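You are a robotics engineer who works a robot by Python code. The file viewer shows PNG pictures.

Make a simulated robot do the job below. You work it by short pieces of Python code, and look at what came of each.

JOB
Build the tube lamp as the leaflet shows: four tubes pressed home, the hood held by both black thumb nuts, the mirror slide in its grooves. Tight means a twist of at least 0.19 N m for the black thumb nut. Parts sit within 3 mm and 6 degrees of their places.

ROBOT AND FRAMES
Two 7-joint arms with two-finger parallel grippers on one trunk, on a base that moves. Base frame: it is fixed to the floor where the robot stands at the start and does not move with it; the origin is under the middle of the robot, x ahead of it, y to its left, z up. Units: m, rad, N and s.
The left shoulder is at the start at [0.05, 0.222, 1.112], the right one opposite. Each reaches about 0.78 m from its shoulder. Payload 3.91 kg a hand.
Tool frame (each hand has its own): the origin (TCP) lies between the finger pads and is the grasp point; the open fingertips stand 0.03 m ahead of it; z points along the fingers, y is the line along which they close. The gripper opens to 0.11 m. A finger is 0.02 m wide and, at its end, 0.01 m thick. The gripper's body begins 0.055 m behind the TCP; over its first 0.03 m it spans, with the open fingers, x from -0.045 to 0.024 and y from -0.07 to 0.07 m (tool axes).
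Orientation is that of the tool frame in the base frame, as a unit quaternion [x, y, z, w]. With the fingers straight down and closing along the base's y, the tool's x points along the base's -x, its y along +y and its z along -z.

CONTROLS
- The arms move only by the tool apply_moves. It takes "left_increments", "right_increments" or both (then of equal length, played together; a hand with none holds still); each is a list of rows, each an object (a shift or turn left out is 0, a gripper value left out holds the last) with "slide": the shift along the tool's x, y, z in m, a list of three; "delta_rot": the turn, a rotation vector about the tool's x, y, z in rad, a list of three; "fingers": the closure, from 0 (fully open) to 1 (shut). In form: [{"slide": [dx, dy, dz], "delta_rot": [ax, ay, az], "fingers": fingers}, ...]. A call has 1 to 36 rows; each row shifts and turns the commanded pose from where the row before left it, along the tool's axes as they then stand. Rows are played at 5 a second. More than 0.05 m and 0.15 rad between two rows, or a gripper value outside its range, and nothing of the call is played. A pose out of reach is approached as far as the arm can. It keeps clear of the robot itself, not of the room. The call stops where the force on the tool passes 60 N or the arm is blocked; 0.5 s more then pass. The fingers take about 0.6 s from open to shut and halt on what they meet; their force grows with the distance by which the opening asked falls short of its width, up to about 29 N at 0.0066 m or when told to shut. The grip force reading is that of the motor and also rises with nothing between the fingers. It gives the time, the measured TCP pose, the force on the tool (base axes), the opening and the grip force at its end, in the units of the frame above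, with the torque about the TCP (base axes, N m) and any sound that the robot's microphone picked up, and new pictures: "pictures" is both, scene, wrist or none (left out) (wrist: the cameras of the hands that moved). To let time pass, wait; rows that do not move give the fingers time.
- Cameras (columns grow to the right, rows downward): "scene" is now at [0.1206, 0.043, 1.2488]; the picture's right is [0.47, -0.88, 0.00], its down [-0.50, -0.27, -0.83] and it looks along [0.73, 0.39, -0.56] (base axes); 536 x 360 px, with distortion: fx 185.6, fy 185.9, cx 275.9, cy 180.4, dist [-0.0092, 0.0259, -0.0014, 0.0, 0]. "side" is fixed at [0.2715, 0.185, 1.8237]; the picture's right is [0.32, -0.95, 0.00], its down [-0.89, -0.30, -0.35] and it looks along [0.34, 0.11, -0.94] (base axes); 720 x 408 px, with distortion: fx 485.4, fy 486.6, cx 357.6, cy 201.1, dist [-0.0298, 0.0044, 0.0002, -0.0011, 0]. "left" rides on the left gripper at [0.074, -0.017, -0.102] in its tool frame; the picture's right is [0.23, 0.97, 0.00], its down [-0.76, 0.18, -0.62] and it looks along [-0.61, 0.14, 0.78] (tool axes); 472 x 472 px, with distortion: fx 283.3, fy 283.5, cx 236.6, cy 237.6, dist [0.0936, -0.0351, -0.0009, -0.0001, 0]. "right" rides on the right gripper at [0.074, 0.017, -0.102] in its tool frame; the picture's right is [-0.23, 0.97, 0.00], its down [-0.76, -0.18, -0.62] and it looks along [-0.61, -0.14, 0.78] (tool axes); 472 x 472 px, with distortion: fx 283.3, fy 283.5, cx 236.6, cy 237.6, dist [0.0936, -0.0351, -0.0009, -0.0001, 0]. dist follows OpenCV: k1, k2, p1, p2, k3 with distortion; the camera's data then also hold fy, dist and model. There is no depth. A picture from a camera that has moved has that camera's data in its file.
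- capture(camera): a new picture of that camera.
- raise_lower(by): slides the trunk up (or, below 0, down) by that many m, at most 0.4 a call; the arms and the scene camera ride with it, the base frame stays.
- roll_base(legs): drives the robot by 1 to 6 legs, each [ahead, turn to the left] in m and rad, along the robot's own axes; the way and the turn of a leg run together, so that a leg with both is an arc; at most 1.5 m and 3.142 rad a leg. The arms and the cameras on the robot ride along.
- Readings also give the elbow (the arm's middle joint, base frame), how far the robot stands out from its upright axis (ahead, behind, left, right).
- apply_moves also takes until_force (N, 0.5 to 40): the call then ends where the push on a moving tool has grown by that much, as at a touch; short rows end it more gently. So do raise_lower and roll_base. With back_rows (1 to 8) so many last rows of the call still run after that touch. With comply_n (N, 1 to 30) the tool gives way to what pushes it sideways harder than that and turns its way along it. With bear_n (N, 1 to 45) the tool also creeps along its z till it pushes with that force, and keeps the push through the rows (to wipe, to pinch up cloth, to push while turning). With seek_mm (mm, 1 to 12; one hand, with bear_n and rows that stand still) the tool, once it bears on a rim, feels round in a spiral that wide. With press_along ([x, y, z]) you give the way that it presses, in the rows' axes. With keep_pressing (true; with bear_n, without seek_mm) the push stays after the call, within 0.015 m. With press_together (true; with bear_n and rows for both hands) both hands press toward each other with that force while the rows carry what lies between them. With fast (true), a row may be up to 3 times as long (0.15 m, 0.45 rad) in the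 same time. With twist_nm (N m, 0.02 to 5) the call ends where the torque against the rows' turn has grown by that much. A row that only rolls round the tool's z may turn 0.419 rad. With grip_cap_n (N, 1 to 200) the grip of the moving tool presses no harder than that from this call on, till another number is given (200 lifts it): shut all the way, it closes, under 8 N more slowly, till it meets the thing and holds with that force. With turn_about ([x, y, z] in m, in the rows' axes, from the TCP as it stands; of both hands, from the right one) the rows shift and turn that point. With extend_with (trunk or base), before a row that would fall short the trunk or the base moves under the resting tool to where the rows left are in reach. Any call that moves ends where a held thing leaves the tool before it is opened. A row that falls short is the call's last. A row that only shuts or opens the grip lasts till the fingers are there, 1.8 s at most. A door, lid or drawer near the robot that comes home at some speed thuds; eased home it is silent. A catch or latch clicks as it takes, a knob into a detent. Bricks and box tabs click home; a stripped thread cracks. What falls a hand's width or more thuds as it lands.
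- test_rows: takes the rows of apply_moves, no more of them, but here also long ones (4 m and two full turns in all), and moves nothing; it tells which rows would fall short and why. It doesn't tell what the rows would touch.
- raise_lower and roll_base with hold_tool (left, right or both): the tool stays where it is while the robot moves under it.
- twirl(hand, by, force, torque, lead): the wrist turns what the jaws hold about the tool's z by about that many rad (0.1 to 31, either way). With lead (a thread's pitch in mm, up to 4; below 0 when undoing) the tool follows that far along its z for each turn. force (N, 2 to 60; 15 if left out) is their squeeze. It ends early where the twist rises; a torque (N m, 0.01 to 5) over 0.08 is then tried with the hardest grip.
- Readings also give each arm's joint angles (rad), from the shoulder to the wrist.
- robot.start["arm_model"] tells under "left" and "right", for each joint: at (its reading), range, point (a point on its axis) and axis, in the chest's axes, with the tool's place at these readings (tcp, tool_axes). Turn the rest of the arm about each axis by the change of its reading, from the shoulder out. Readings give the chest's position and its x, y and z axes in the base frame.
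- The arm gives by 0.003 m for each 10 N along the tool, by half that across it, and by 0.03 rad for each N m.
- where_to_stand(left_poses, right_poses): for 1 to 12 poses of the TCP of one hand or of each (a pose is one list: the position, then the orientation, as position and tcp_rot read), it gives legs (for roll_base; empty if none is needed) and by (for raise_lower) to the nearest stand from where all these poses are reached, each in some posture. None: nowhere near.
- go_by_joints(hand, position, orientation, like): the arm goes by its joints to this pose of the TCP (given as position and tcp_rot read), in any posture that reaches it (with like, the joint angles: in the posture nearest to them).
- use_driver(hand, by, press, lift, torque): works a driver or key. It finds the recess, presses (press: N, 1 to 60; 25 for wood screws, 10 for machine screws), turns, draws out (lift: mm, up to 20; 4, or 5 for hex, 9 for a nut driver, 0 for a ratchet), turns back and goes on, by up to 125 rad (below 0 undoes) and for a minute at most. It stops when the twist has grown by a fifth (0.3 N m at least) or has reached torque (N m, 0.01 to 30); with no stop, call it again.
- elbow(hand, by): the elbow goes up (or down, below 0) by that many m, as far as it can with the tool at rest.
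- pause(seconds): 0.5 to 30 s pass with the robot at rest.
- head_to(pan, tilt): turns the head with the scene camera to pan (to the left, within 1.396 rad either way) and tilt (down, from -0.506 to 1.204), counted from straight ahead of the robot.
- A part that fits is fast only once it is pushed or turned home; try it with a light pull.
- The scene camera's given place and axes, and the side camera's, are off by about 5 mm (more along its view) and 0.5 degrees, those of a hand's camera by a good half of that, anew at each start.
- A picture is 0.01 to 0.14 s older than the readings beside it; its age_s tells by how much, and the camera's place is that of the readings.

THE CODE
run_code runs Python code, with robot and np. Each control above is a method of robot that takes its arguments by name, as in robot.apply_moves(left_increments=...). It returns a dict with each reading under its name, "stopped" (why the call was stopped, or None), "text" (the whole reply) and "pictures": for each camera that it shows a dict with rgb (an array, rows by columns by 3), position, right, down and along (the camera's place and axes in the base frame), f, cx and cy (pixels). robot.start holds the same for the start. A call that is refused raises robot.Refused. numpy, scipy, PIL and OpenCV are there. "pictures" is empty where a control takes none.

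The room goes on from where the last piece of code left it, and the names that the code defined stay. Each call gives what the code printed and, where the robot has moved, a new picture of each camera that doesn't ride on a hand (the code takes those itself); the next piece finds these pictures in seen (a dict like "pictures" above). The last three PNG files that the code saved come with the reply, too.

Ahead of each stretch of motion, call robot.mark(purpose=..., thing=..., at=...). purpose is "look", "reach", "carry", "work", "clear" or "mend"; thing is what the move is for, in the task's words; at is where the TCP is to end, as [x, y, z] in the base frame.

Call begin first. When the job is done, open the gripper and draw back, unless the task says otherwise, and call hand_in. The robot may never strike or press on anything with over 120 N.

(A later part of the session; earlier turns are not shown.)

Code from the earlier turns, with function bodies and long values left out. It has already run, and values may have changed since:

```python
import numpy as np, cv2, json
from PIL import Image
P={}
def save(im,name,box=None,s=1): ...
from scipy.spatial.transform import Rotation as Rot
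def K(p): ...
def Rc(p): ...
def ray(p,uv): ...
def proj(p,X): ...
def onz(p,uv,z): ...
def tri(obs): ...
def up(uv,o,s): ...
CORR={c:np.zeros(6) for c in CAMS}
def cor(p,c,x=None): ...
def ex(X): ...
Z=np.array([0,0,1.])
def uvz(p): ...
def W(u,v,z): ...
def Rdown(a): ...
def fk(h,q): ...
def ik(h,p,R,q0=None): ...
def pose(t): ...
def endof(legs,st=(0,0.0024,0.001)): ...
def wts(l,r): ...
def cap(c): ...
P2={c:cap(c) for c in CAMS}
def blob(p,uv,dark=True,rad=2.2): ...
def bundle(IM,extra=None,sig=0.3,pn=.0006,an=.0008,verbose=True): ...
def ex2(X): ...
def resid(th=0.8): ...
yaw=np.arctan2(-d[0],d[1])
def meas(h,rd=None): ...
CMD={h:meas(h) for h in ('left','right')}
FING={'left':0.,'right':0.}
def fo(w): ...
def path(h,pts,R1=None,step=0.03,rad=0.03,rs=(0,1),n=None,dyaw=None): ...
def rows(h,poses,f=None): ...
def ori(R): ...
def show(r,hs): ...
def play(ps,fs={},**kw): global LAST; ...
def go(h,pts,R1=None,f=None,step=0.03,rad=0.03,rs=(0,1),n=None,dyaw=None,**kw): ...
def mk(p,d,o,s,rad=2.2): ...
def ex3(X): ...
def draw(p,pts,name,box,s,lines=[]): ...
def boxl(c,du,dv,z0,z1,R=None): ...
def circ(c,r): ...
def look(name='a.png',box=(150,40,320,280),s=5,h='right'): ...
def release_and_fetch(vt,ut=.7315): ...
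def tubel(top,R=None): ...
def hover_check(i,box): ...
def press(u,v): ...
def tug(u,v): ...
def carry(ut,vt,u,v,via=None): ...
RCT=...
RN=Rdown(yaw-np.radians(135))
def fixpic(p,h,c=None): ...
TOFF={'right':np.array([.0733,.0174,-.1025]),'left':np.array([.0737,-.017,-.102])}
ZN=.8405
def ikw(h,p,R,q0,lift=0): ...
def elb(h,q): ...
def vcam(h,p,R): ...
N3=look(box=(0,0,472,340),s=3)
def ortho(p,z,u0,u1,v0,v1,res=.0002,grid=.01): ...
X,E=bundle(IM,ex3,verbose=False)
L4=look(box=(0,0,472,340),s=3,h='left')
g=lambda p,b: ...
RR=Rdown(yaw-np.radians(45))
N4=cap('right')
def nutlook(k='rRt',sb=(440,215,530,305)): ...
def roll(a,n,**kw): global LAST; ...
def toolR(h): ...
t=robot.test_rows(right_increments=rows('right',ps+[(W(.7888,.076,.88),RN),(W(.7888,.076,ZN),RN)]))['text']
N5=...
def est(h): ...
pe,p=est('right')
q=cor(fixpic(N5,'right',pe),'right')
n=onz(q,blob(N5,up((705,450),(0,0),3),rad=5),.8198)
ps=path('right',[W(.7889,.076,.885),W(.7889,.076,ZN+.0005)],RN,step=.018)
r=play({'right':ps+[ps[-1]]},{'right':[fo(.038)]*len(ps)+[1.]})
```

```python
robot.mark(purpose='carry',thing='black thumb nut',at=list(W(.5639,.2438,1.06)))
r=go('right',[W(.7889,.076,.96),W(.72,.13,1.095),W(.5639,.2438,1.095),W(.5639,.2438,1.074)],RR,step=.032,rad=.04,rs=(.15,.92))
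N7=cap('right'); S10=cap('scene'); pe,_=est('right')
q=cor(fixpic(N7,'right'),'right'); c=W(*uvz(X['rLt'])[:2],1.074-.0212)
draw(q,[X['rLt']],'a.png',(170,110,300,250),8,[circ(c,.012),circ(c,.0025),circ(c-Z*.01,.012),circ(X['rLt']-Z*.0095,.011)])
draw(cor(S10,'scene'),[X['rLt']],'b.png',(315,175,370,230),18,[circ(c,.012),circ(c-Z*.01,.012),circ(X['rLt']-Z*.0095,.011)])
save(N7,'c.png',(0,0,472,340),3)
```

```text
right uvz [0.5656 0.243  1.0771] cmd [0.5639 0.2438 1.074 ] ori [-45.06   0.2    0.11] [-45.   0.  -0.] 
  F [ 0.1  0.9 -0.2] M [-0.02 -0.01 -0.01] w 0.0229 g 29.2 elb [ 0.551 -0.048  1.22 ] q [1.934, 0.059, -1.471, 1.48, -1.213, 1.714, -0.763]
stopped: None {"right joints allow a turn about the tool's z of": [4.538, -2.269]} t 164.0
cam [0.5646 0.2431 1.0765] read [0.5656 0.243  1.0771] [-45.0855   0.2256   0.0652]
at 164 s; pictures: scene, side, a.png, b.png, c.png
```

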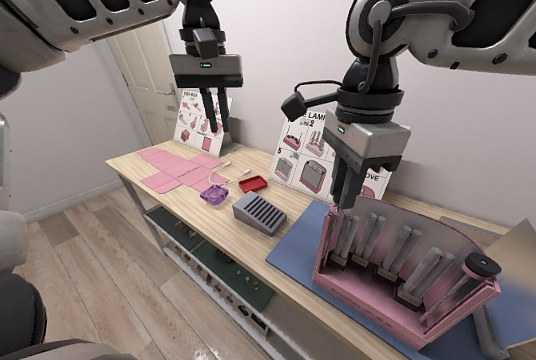

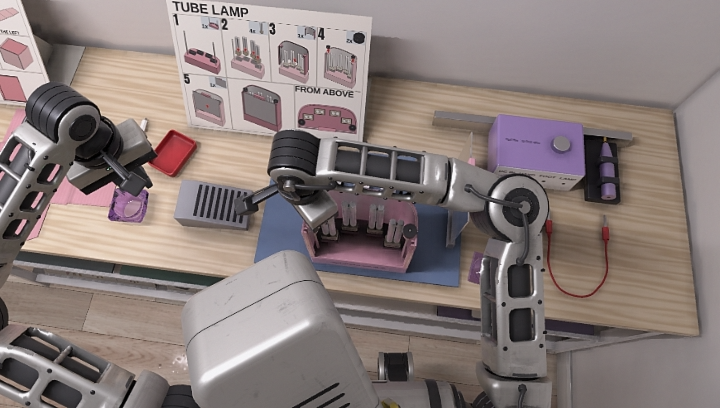

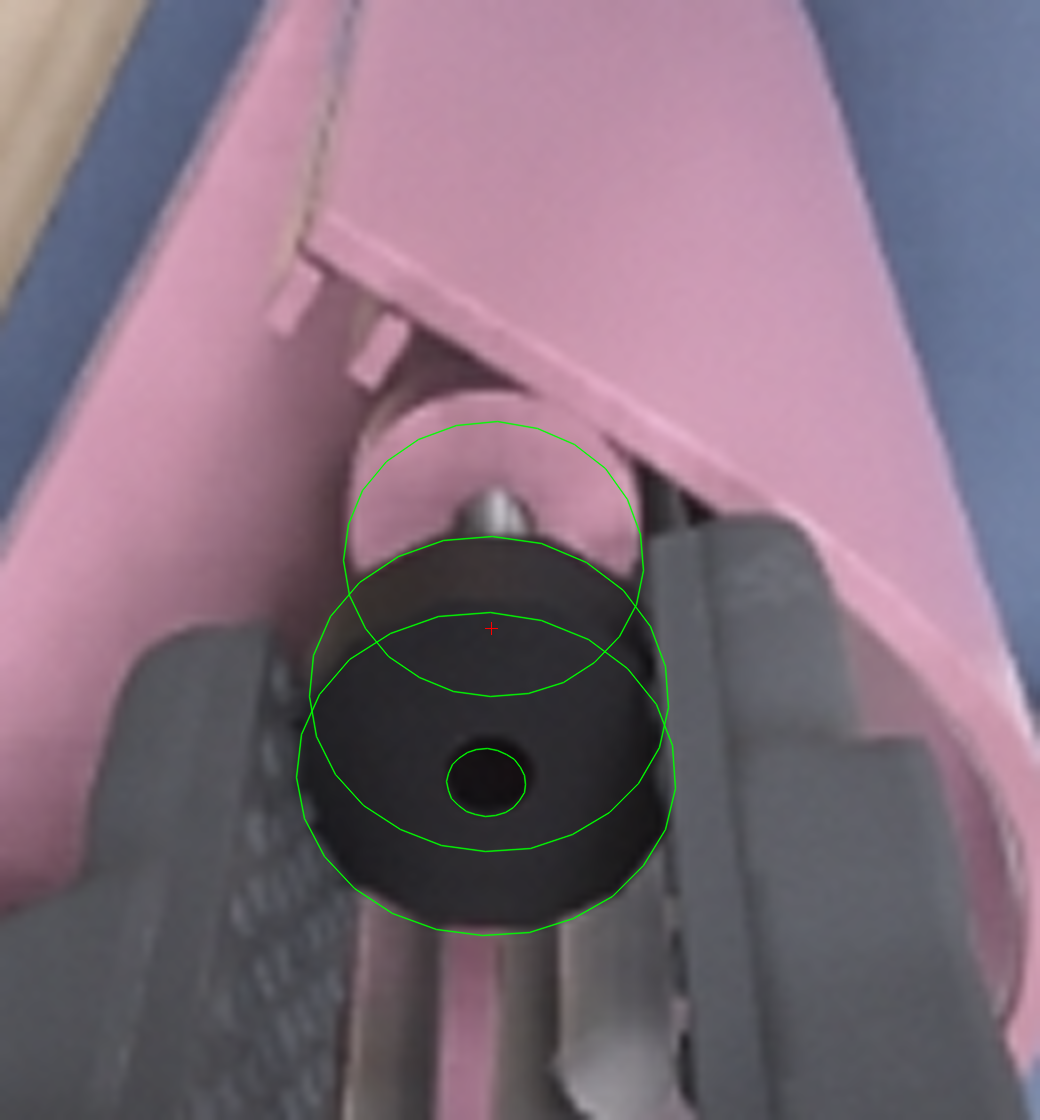

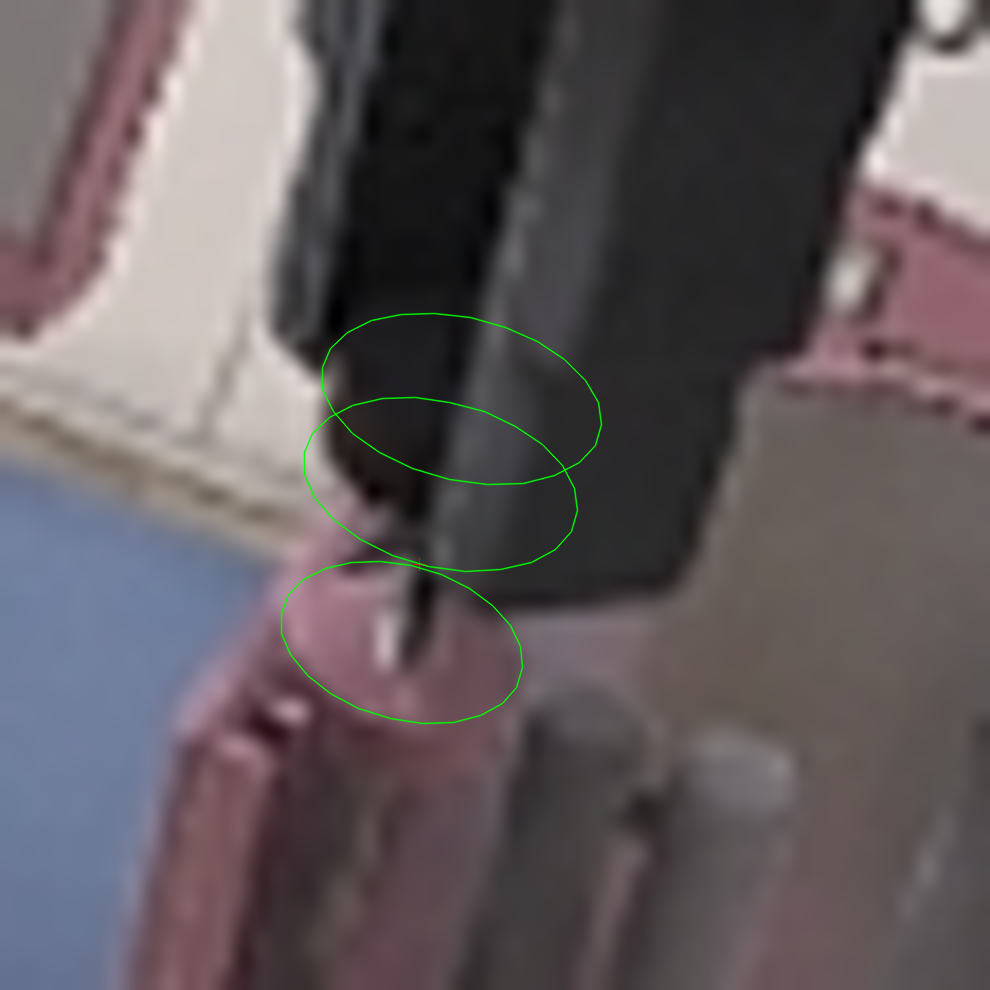

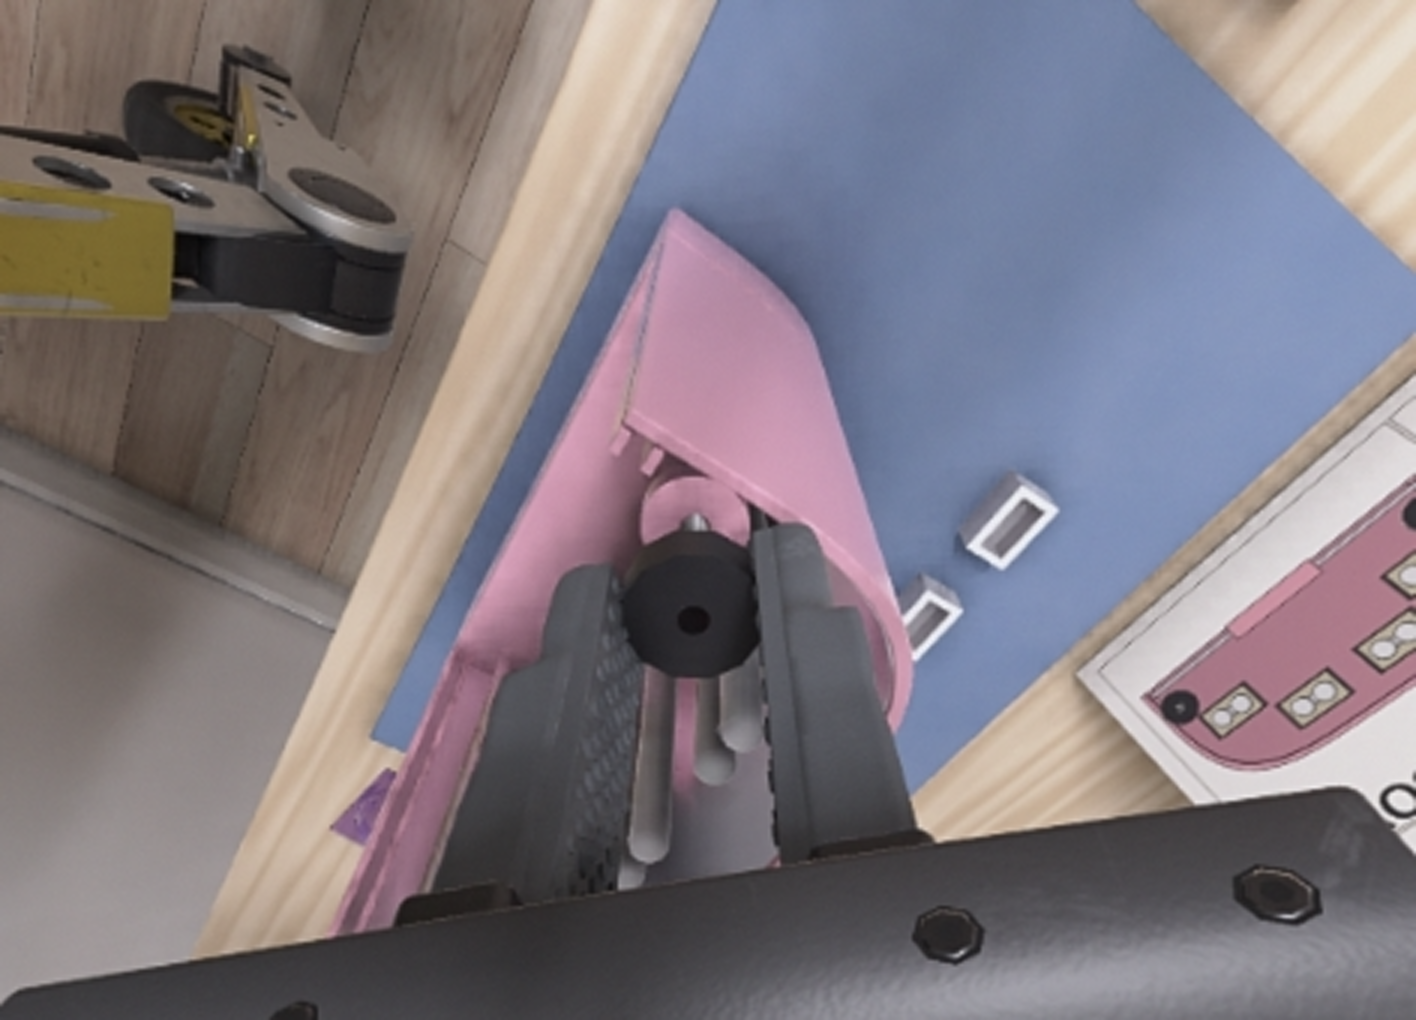

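```python
def Rori(a): return Rot.from_rotvec([0,0,yaw])*Rot.from_euler('zyx',a,degrees=True)*Rdown(0)
q=cor(fixpic(N7,'right',pe),'right')
eye=onz(q,up((494,526),(170,110),8),1.023); nut=onz(q,up((491,774),(170,110),8),pe[2]-.0218)
print(uvz(eye),uvz(nut),uvz(pe))
CMD['right']=(pe,Rori([-45.07,.2,.13])); tg=pe+eye-nut
a=tg.copy(); a[2]=1.072; b=tg.copy(); b[2]=1.055; print(uvz(a))
r=go('right',[a,b],RR,step=.0035,rad=.001,rs=(0,.25),until_force=3)
SBL=(315,175,370,230)
nutlook('rLt',SBL);
```

```text
[0.5645 0.2442 1.023 ] [0.5655 0.2432 1.055 ] [0.5651 0.2431 1.0768]
[0.5642 0.2441 1.072 ]
right uvz [0.5637 0.2442 1.0678] cmd [0.5637 0.2442 1.0678] ori [-45.06   0.1    0.05] [-45.06   0.1    0.05] 
  F [ 0.8 -1.7 -0.6] M [-0.06  0.01 -0.02] w 0.0229 g 28.9 elb [ 0.553 -0.041  1.215] q [1.92, 0.058, -1.482, 1.496, -1.227, 1.698, -0.754]
stopped: stopped in row 5 (right hand): the force on the tool changed by as much as was asked; the commanded pose now lies on the row's line, as far along as the tool got {"right joints allow a turn about the tool's z of": [4.538, -2.269], 'stopped in row 5 (right hand)': "the force on the tool changed by as much as was asked; the commanded pose now lies on the row's line, as far along as the tool got"} t 165.5
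at 165 s; pictures: scene, side, a.png, b.png
```

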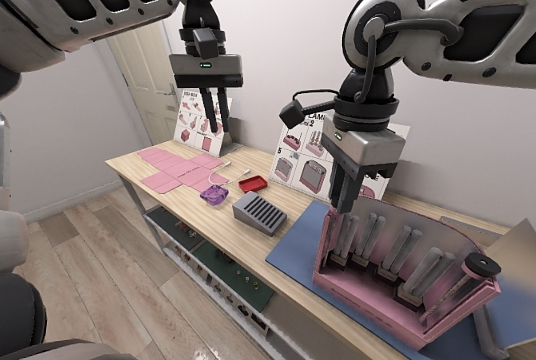

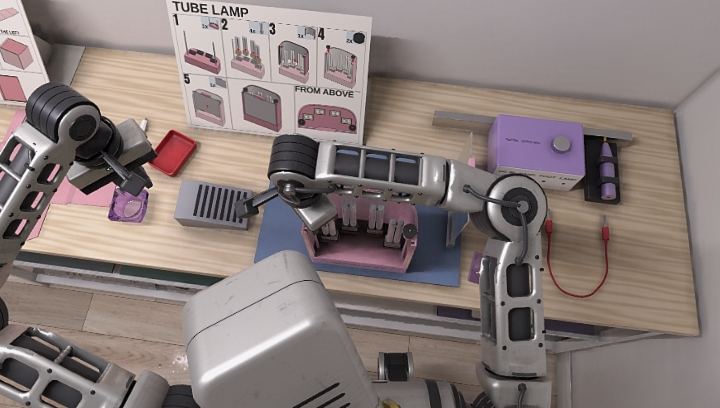

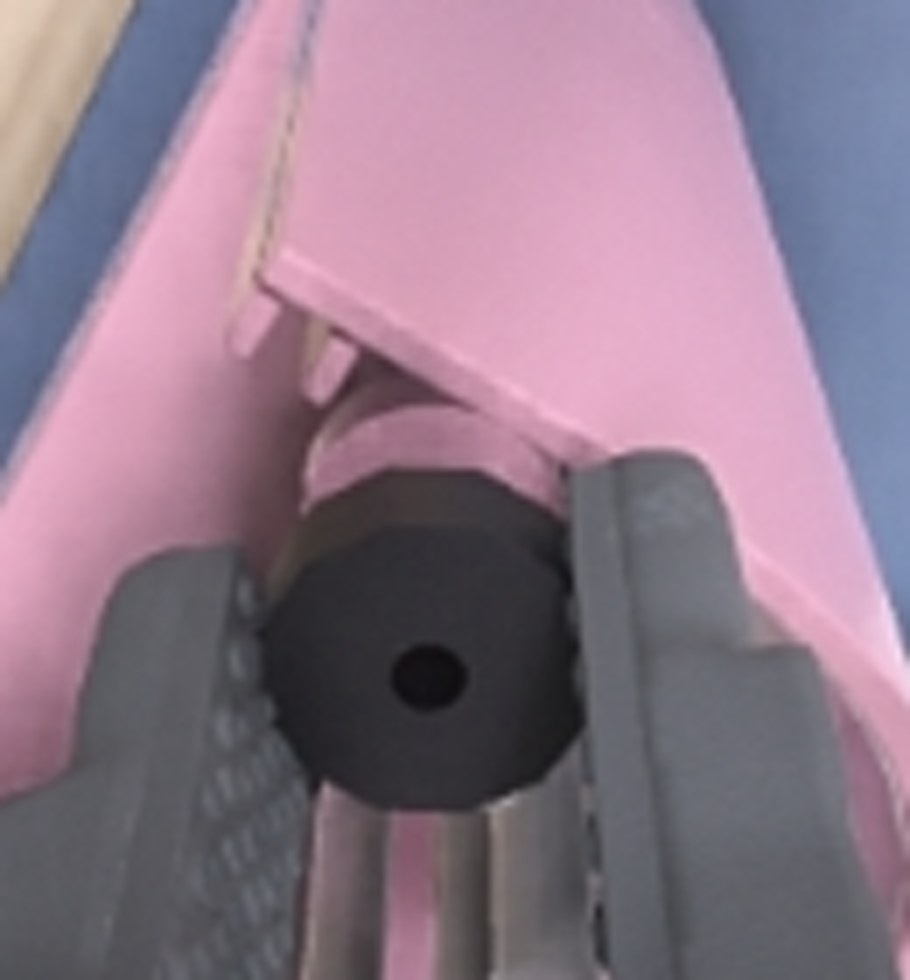

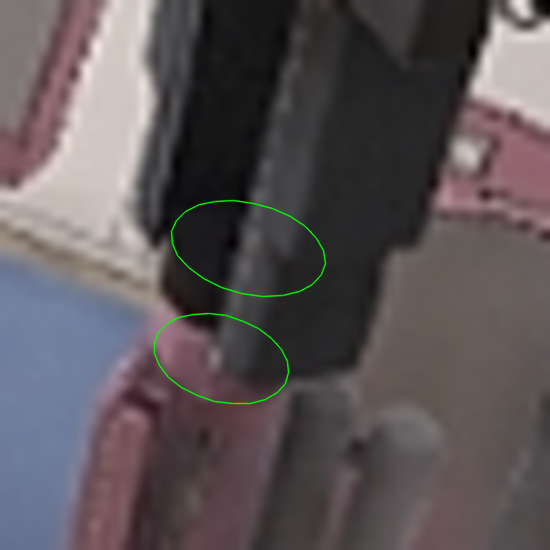

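```python
CMD['right']=(W(.5640,.2441,1.0678),RR)
r=go('right',[W(.5641,.2437,1.0675),W(.5641,.2437,1.055)],step=.0025,rad=.0003,until_force=4)
nutlook('rLt',SBL);
```

```text
right uvz [0.5637 0.2444 1.0681] cmd [0.5637 0.2444 1.0681] ori [-45.06   0.05   0.16] [-45.06   0.05   0.16] 
  F [0.2 0.2 0.8] M [-0.02  0.01  0.04] w 0.0229 g 29.0 elb [ 0.553 -0.041  1.215] q [1.92, 0.058, -1.48, 1.496, -1.227, 1.698, -0.752]
stopped: stopped in row 3 (right hand): the force on the tool changed by as much as was asked; the commanded pose now lies on the row's line, as far along as the tool got {"right joints allow a turn about the tool's z of": [4.538, -2.269], 'stopped in row 3 (right hand)': "the force on the tool changed by as much as was asked; the commanded pose now lies on the row's line, as far along as the tool got"} t 166.7
at 167 s; pictures: scene, side, a.png, b.png
```

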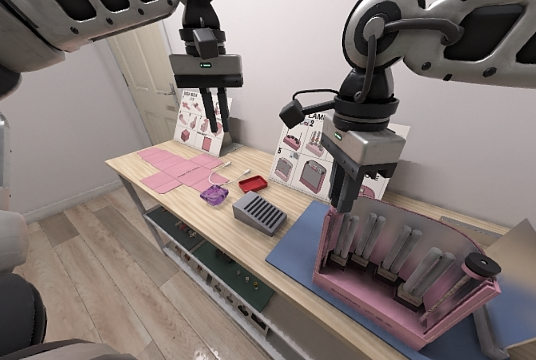

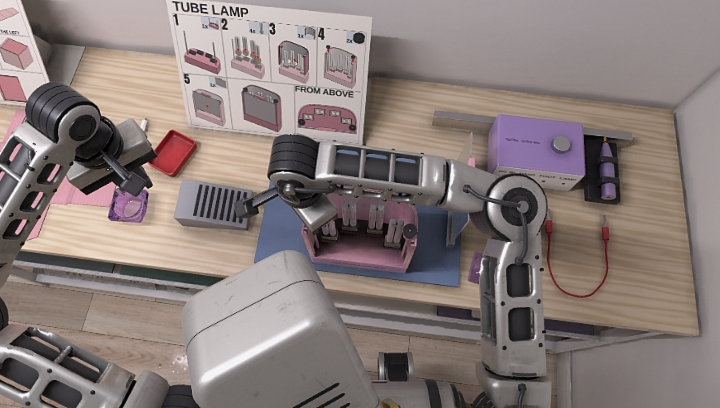

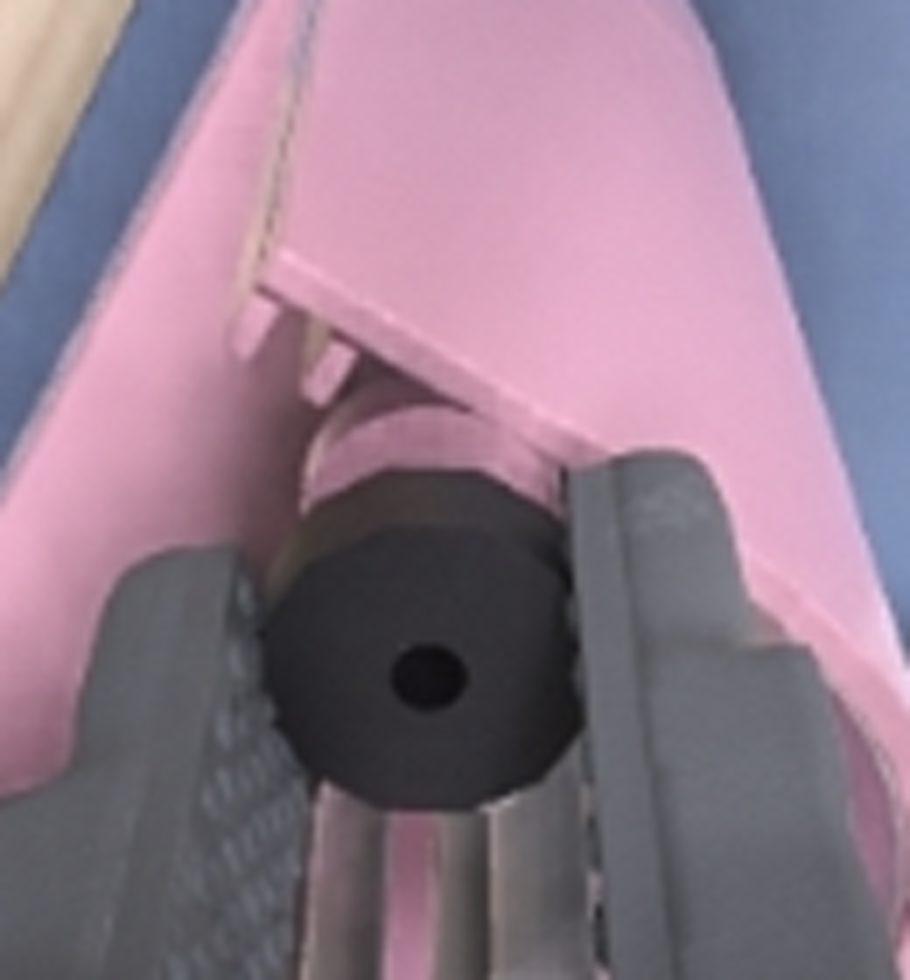

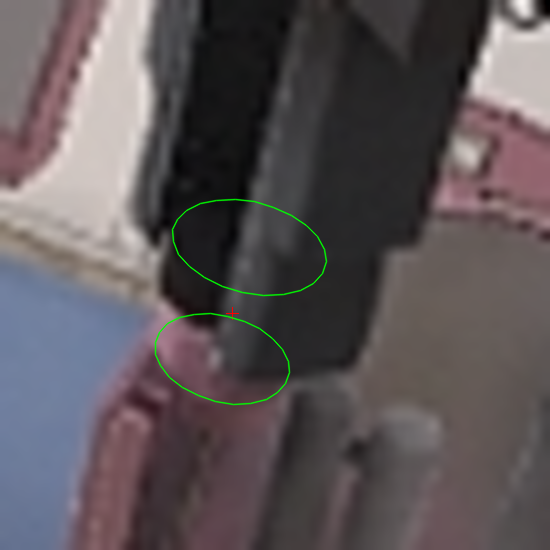

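```python
N8=cap('right'); pe,_=est('right')
q=cor(fixpic(N8,'right',pe),'right')
nut=onz(q,up((429,677),(170,110),7),pe[2]-.0215); print(uvz(nut))
e=nut.copy(); e[2]=1.0228
draw(q,[],'a.png',(195,135,270,230),13,[circ(e,.011),circ(nut,.012)])
a=ortho(q,1.0228,.535,.595,.215,.265,res=.0001,grid=.005)
q7=cor(fixpic(N7,'right',W(.5651,.2431,1.0768)),'right')
b=ortho(q7,1.0228,.535,.595,.215,.265,res=.0001,grid=.005)
q4n=cor(fixpic(N4,'right',W(.5635,.0711,1.074)),'right')
c=ortho(q4n,1.0228,.535,.595,.05,.10,res=.0001,grid=.005)
print(uvz(onz(q4n,up((491,780),(170,110),8),1.074-.0207)))
Image.fromarray(np.hstack([a,b,c])).save('b.png')
```

```text
cam [0.5631 0.2444 1.0676] read [0.5637 0.2444 1.0681] [-45.2047   0.1223   0.1664]
[0.5636 0.2447 1.0464]
[0.5639 0.0713 1.0533]
at 167 s; pictures: a.png, b.png
```

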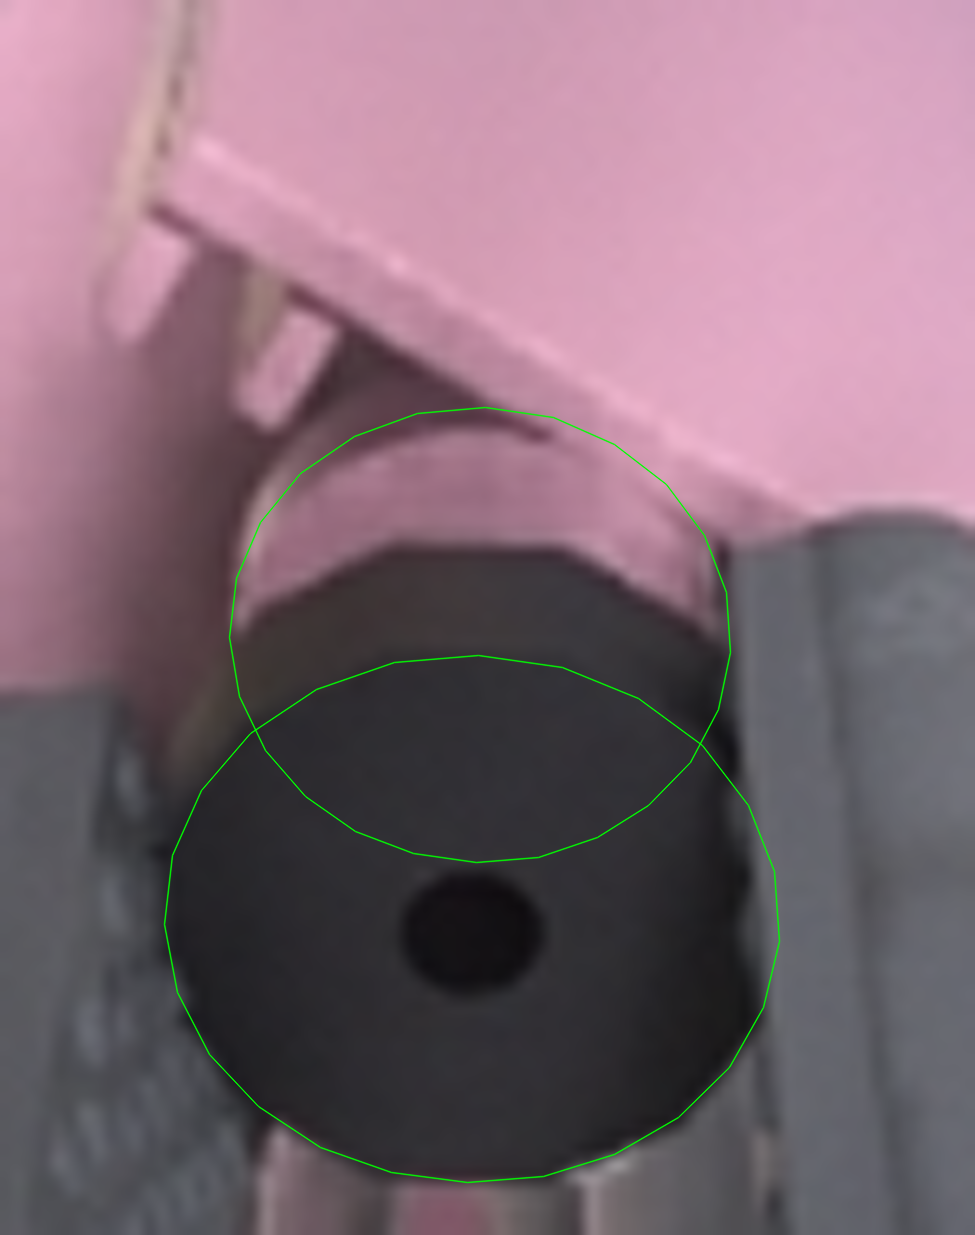

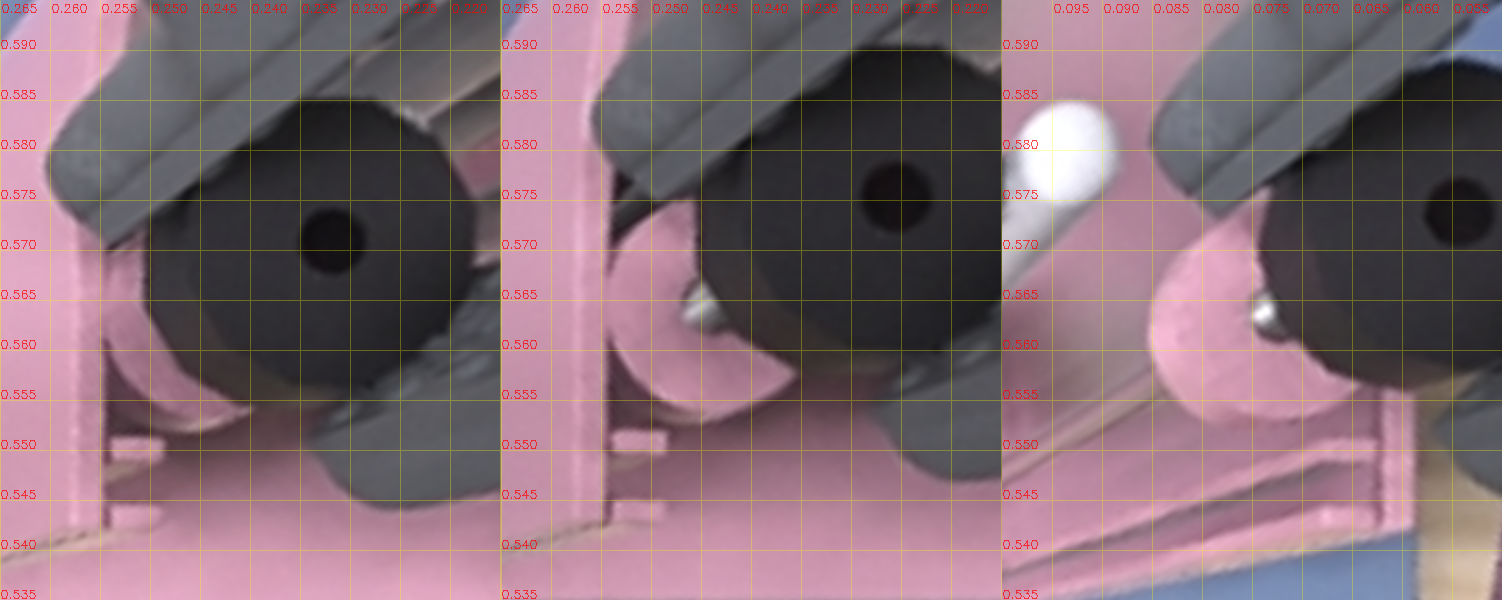

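```python
CMD['right']=(W(.5634,.2444,1.0678),RR)
ps=[(W(.5640,.2436,z),RR) for z in (1.0683,1.0675,1.0655,1.063,1.0605,1.058,1.056,1.055)]
r=play({'right':ps},until_force=4)
N9,_=nutlook('rLt',SBL);
```

```text
right uvz [0.5643 0.2443 1.0596] cmd [0.5643 0.2443 1.0596] ori [-45.17   0.01  -0.26] [-45.17   0.01  -0.26] 
  F [-0.1  0.1 -0.2] M [-0.   -0.06 -0.05] w 0.0226 g 28.9 elb [ 0.558 -0.042  1.209] q [1.908, 0.059, -1.492, 1.51, -1.241, 1.688, -0.747]
stopped: stopped in row 7 (right hand): the force on the tool changed by as much as was asked; the commanded pose now lies on the row's line, as far along as the tool got {"right joints allow a turn about the tool's z of": [4.538, -2.269], 'stopped in row 7 (right hand)': "the force on the tool changed by as much as was asked; the commanded pose now lies on the row's line, as far along as the tool got"} t 168.7
at 169 s; pictures: scene, side, a.png, b.png
```

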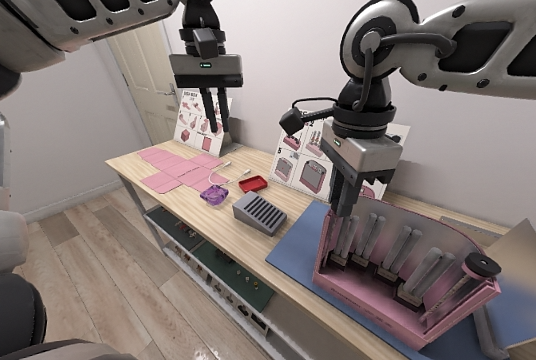

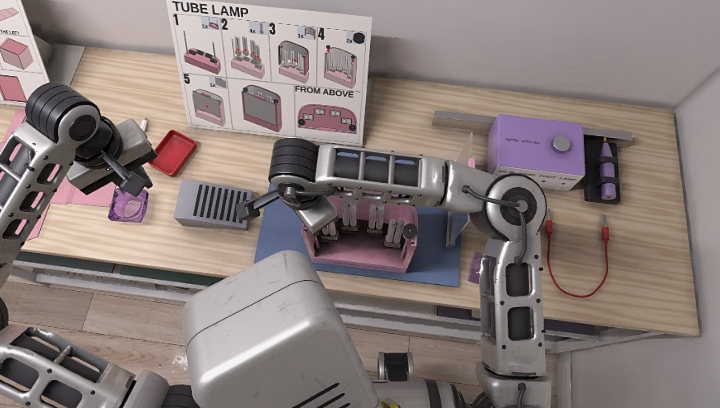

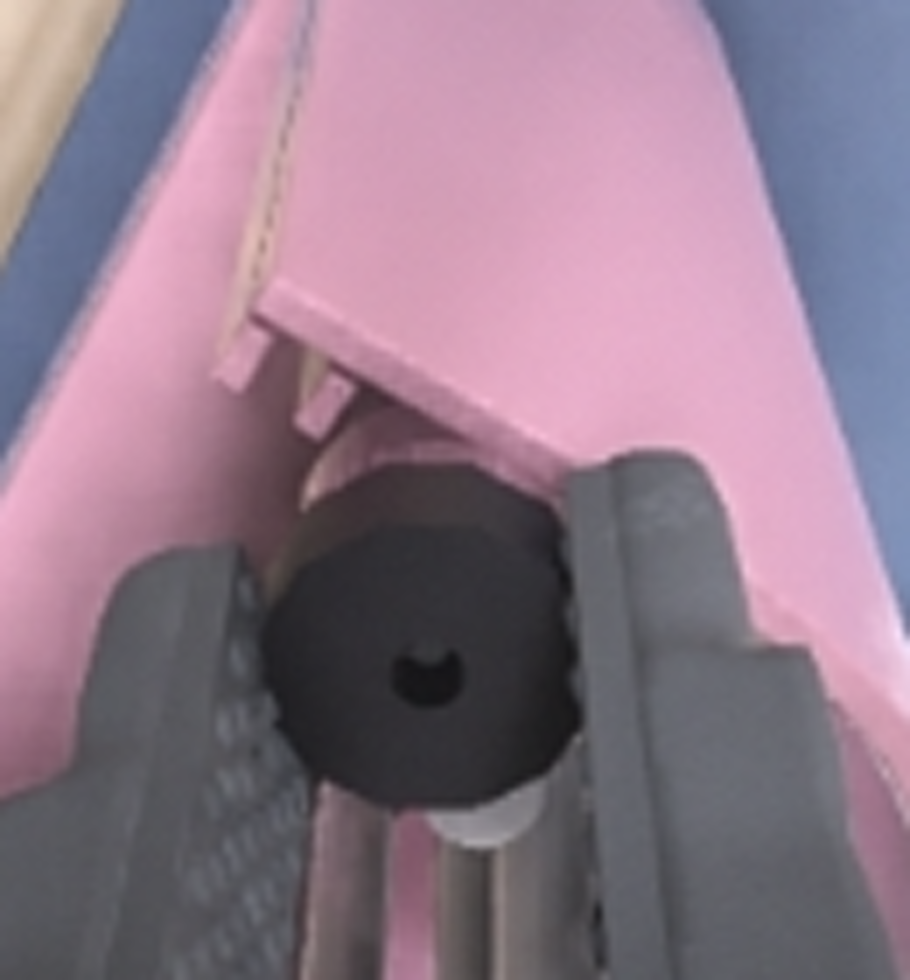

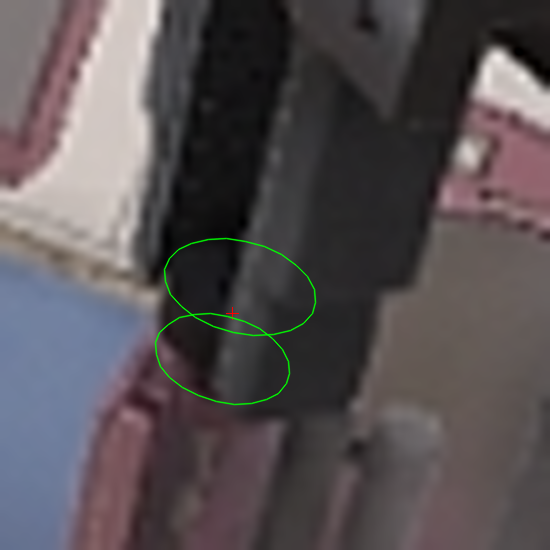

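```python
robot.mark(purpose='work',thing='black thumb nut',at=list(W(.564,.2438,1.056)))
r=roll(3.2,9,bear_n=3,twist_nm=.22)
if not r['stopped']:
    r=robot.twirl(hand='right',by=27,force=15,torque=.26,lead=.8); LAST=r; CMD['right']=meas('right'); show(r,['right'])
N10,S11=nutlook('rLt',SBL); save(N10,'c.png',(0,0,472,340),3)
```

```text
right uvz [0.5635 0.2445 1.0568] cmd [0.5635 0.2445 1.0568] ori [131.71   0.1    0.06] [131.71   0.1    0.06] 
  F [-3.9  1.4  4.4] M [0.15 0.   0.02] w 0.0224 g 28.9 elb [ 0.521 -0.037  1.282] q [2.199, 0.033, -1.833, 1.511, -0.918, 1.414, 2.306]
stopped: None {"right joints allow a turn about the tool's z of": [1.396, -5.411]} t 170.9
right uvz [0.5635 0.2431 1.0574] cmd [0.5635 0.2431 1.0574] ori [143.84   0.21   0.09] [143.84   0.21   0.09] 
  F [-0.1 -0.7  0. ] M [ 0.    0.02 -0.02] w 0.0362 g 0.1 elb [ 0.503 -0.036  1.297] q [2.276, 0.01, -1.929, 1.517, -0.82, 1.34, 2.039]
stopped: the twist at the wrist rose to the torque asked for {'left_mean force': [-0.26, 0.0, -0.08], 'right_mean force': [-0.13, -0.29, -0.19], 'fingers rolled': 22.375, 'strokes': 10} t 232.0
at 232 s; pictures: scene, side, a.png, b.png, c.png
```

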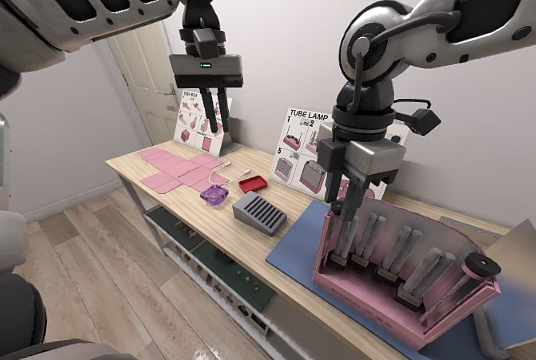

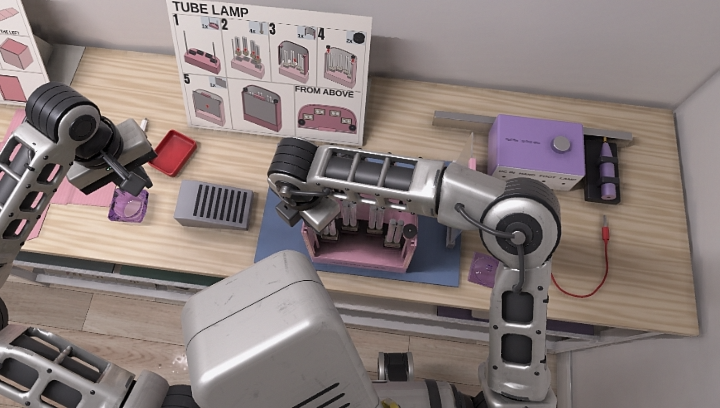

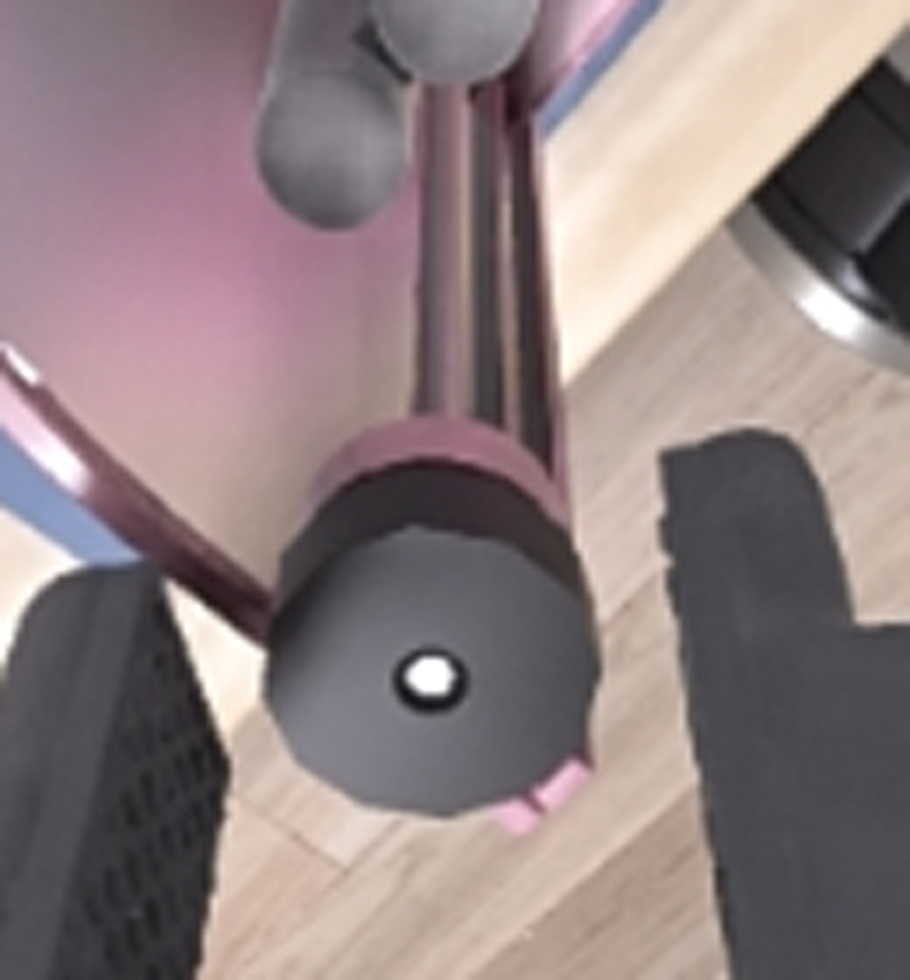

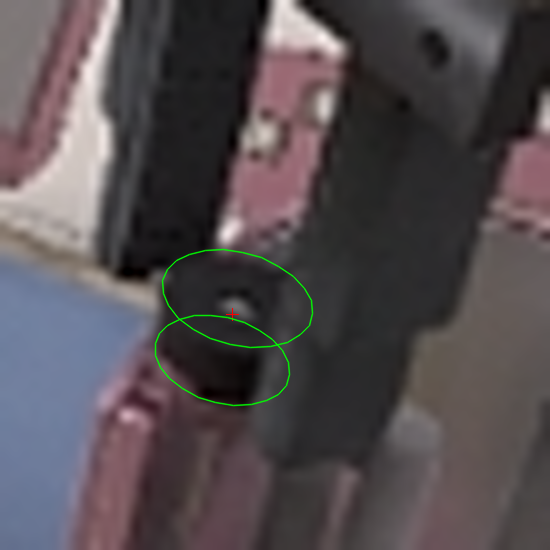

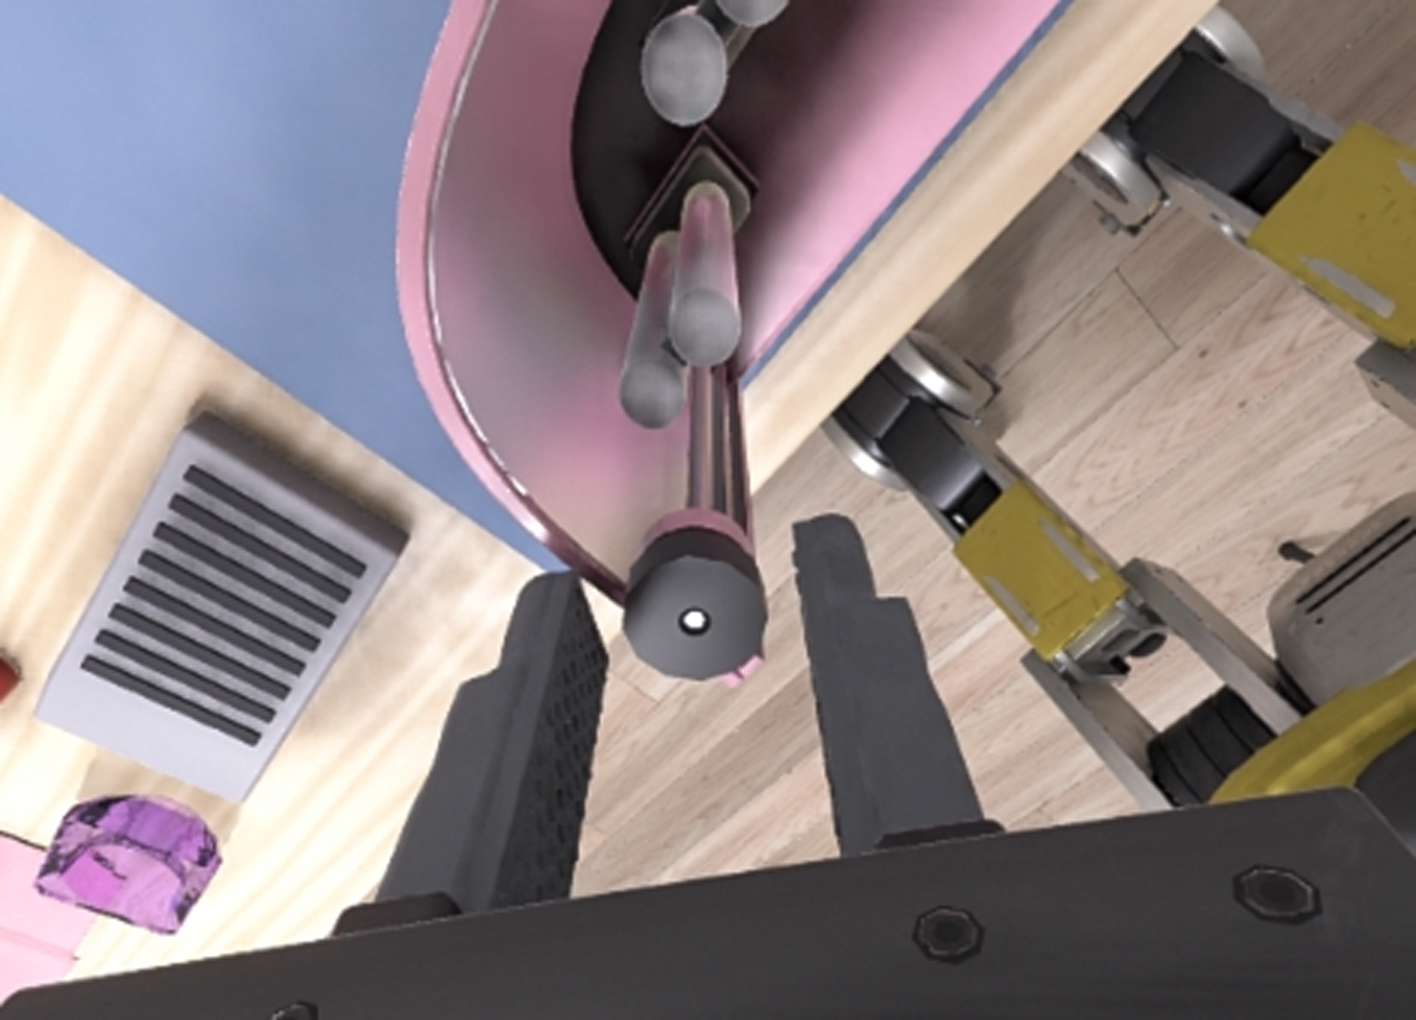

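```python
save(N3,'a.png',(110,0,230,60),10)
D9=cap('side'); sd=cor(D9,'side',CORR['side']+E[0])
tab=W(.7085,-.037,0)
ls=boxl(tab,.06,.010,.972,.986)+[[X['slN'],X['slF']]]
draw(cor(P['side'],'side',CORR['side']+E[0]),[],'b1.png',(440,120,495,230),9,ls)
draw(cor(P['scene'],'scene',CORR['scene']+E[1]),[],'b2.png',(320,125,375,235),9,ls)
draw(cor(P2['right'],'right',CORR['right']+E[5]),[],'b3.png',(20,170,85,280),9,ls)
Image.fromarray(np.hstack([np.array(Image.open(f'b{i}.png')) for i in (1,2,3)])).save('b.png')
import os
for i in (1,2,3): os.remove(f'b{i}.png')
save(L4,'c.png',(0,50,130,270),6)
```

```text
at 232 s; pictures: a.png, b.png, c.png
```

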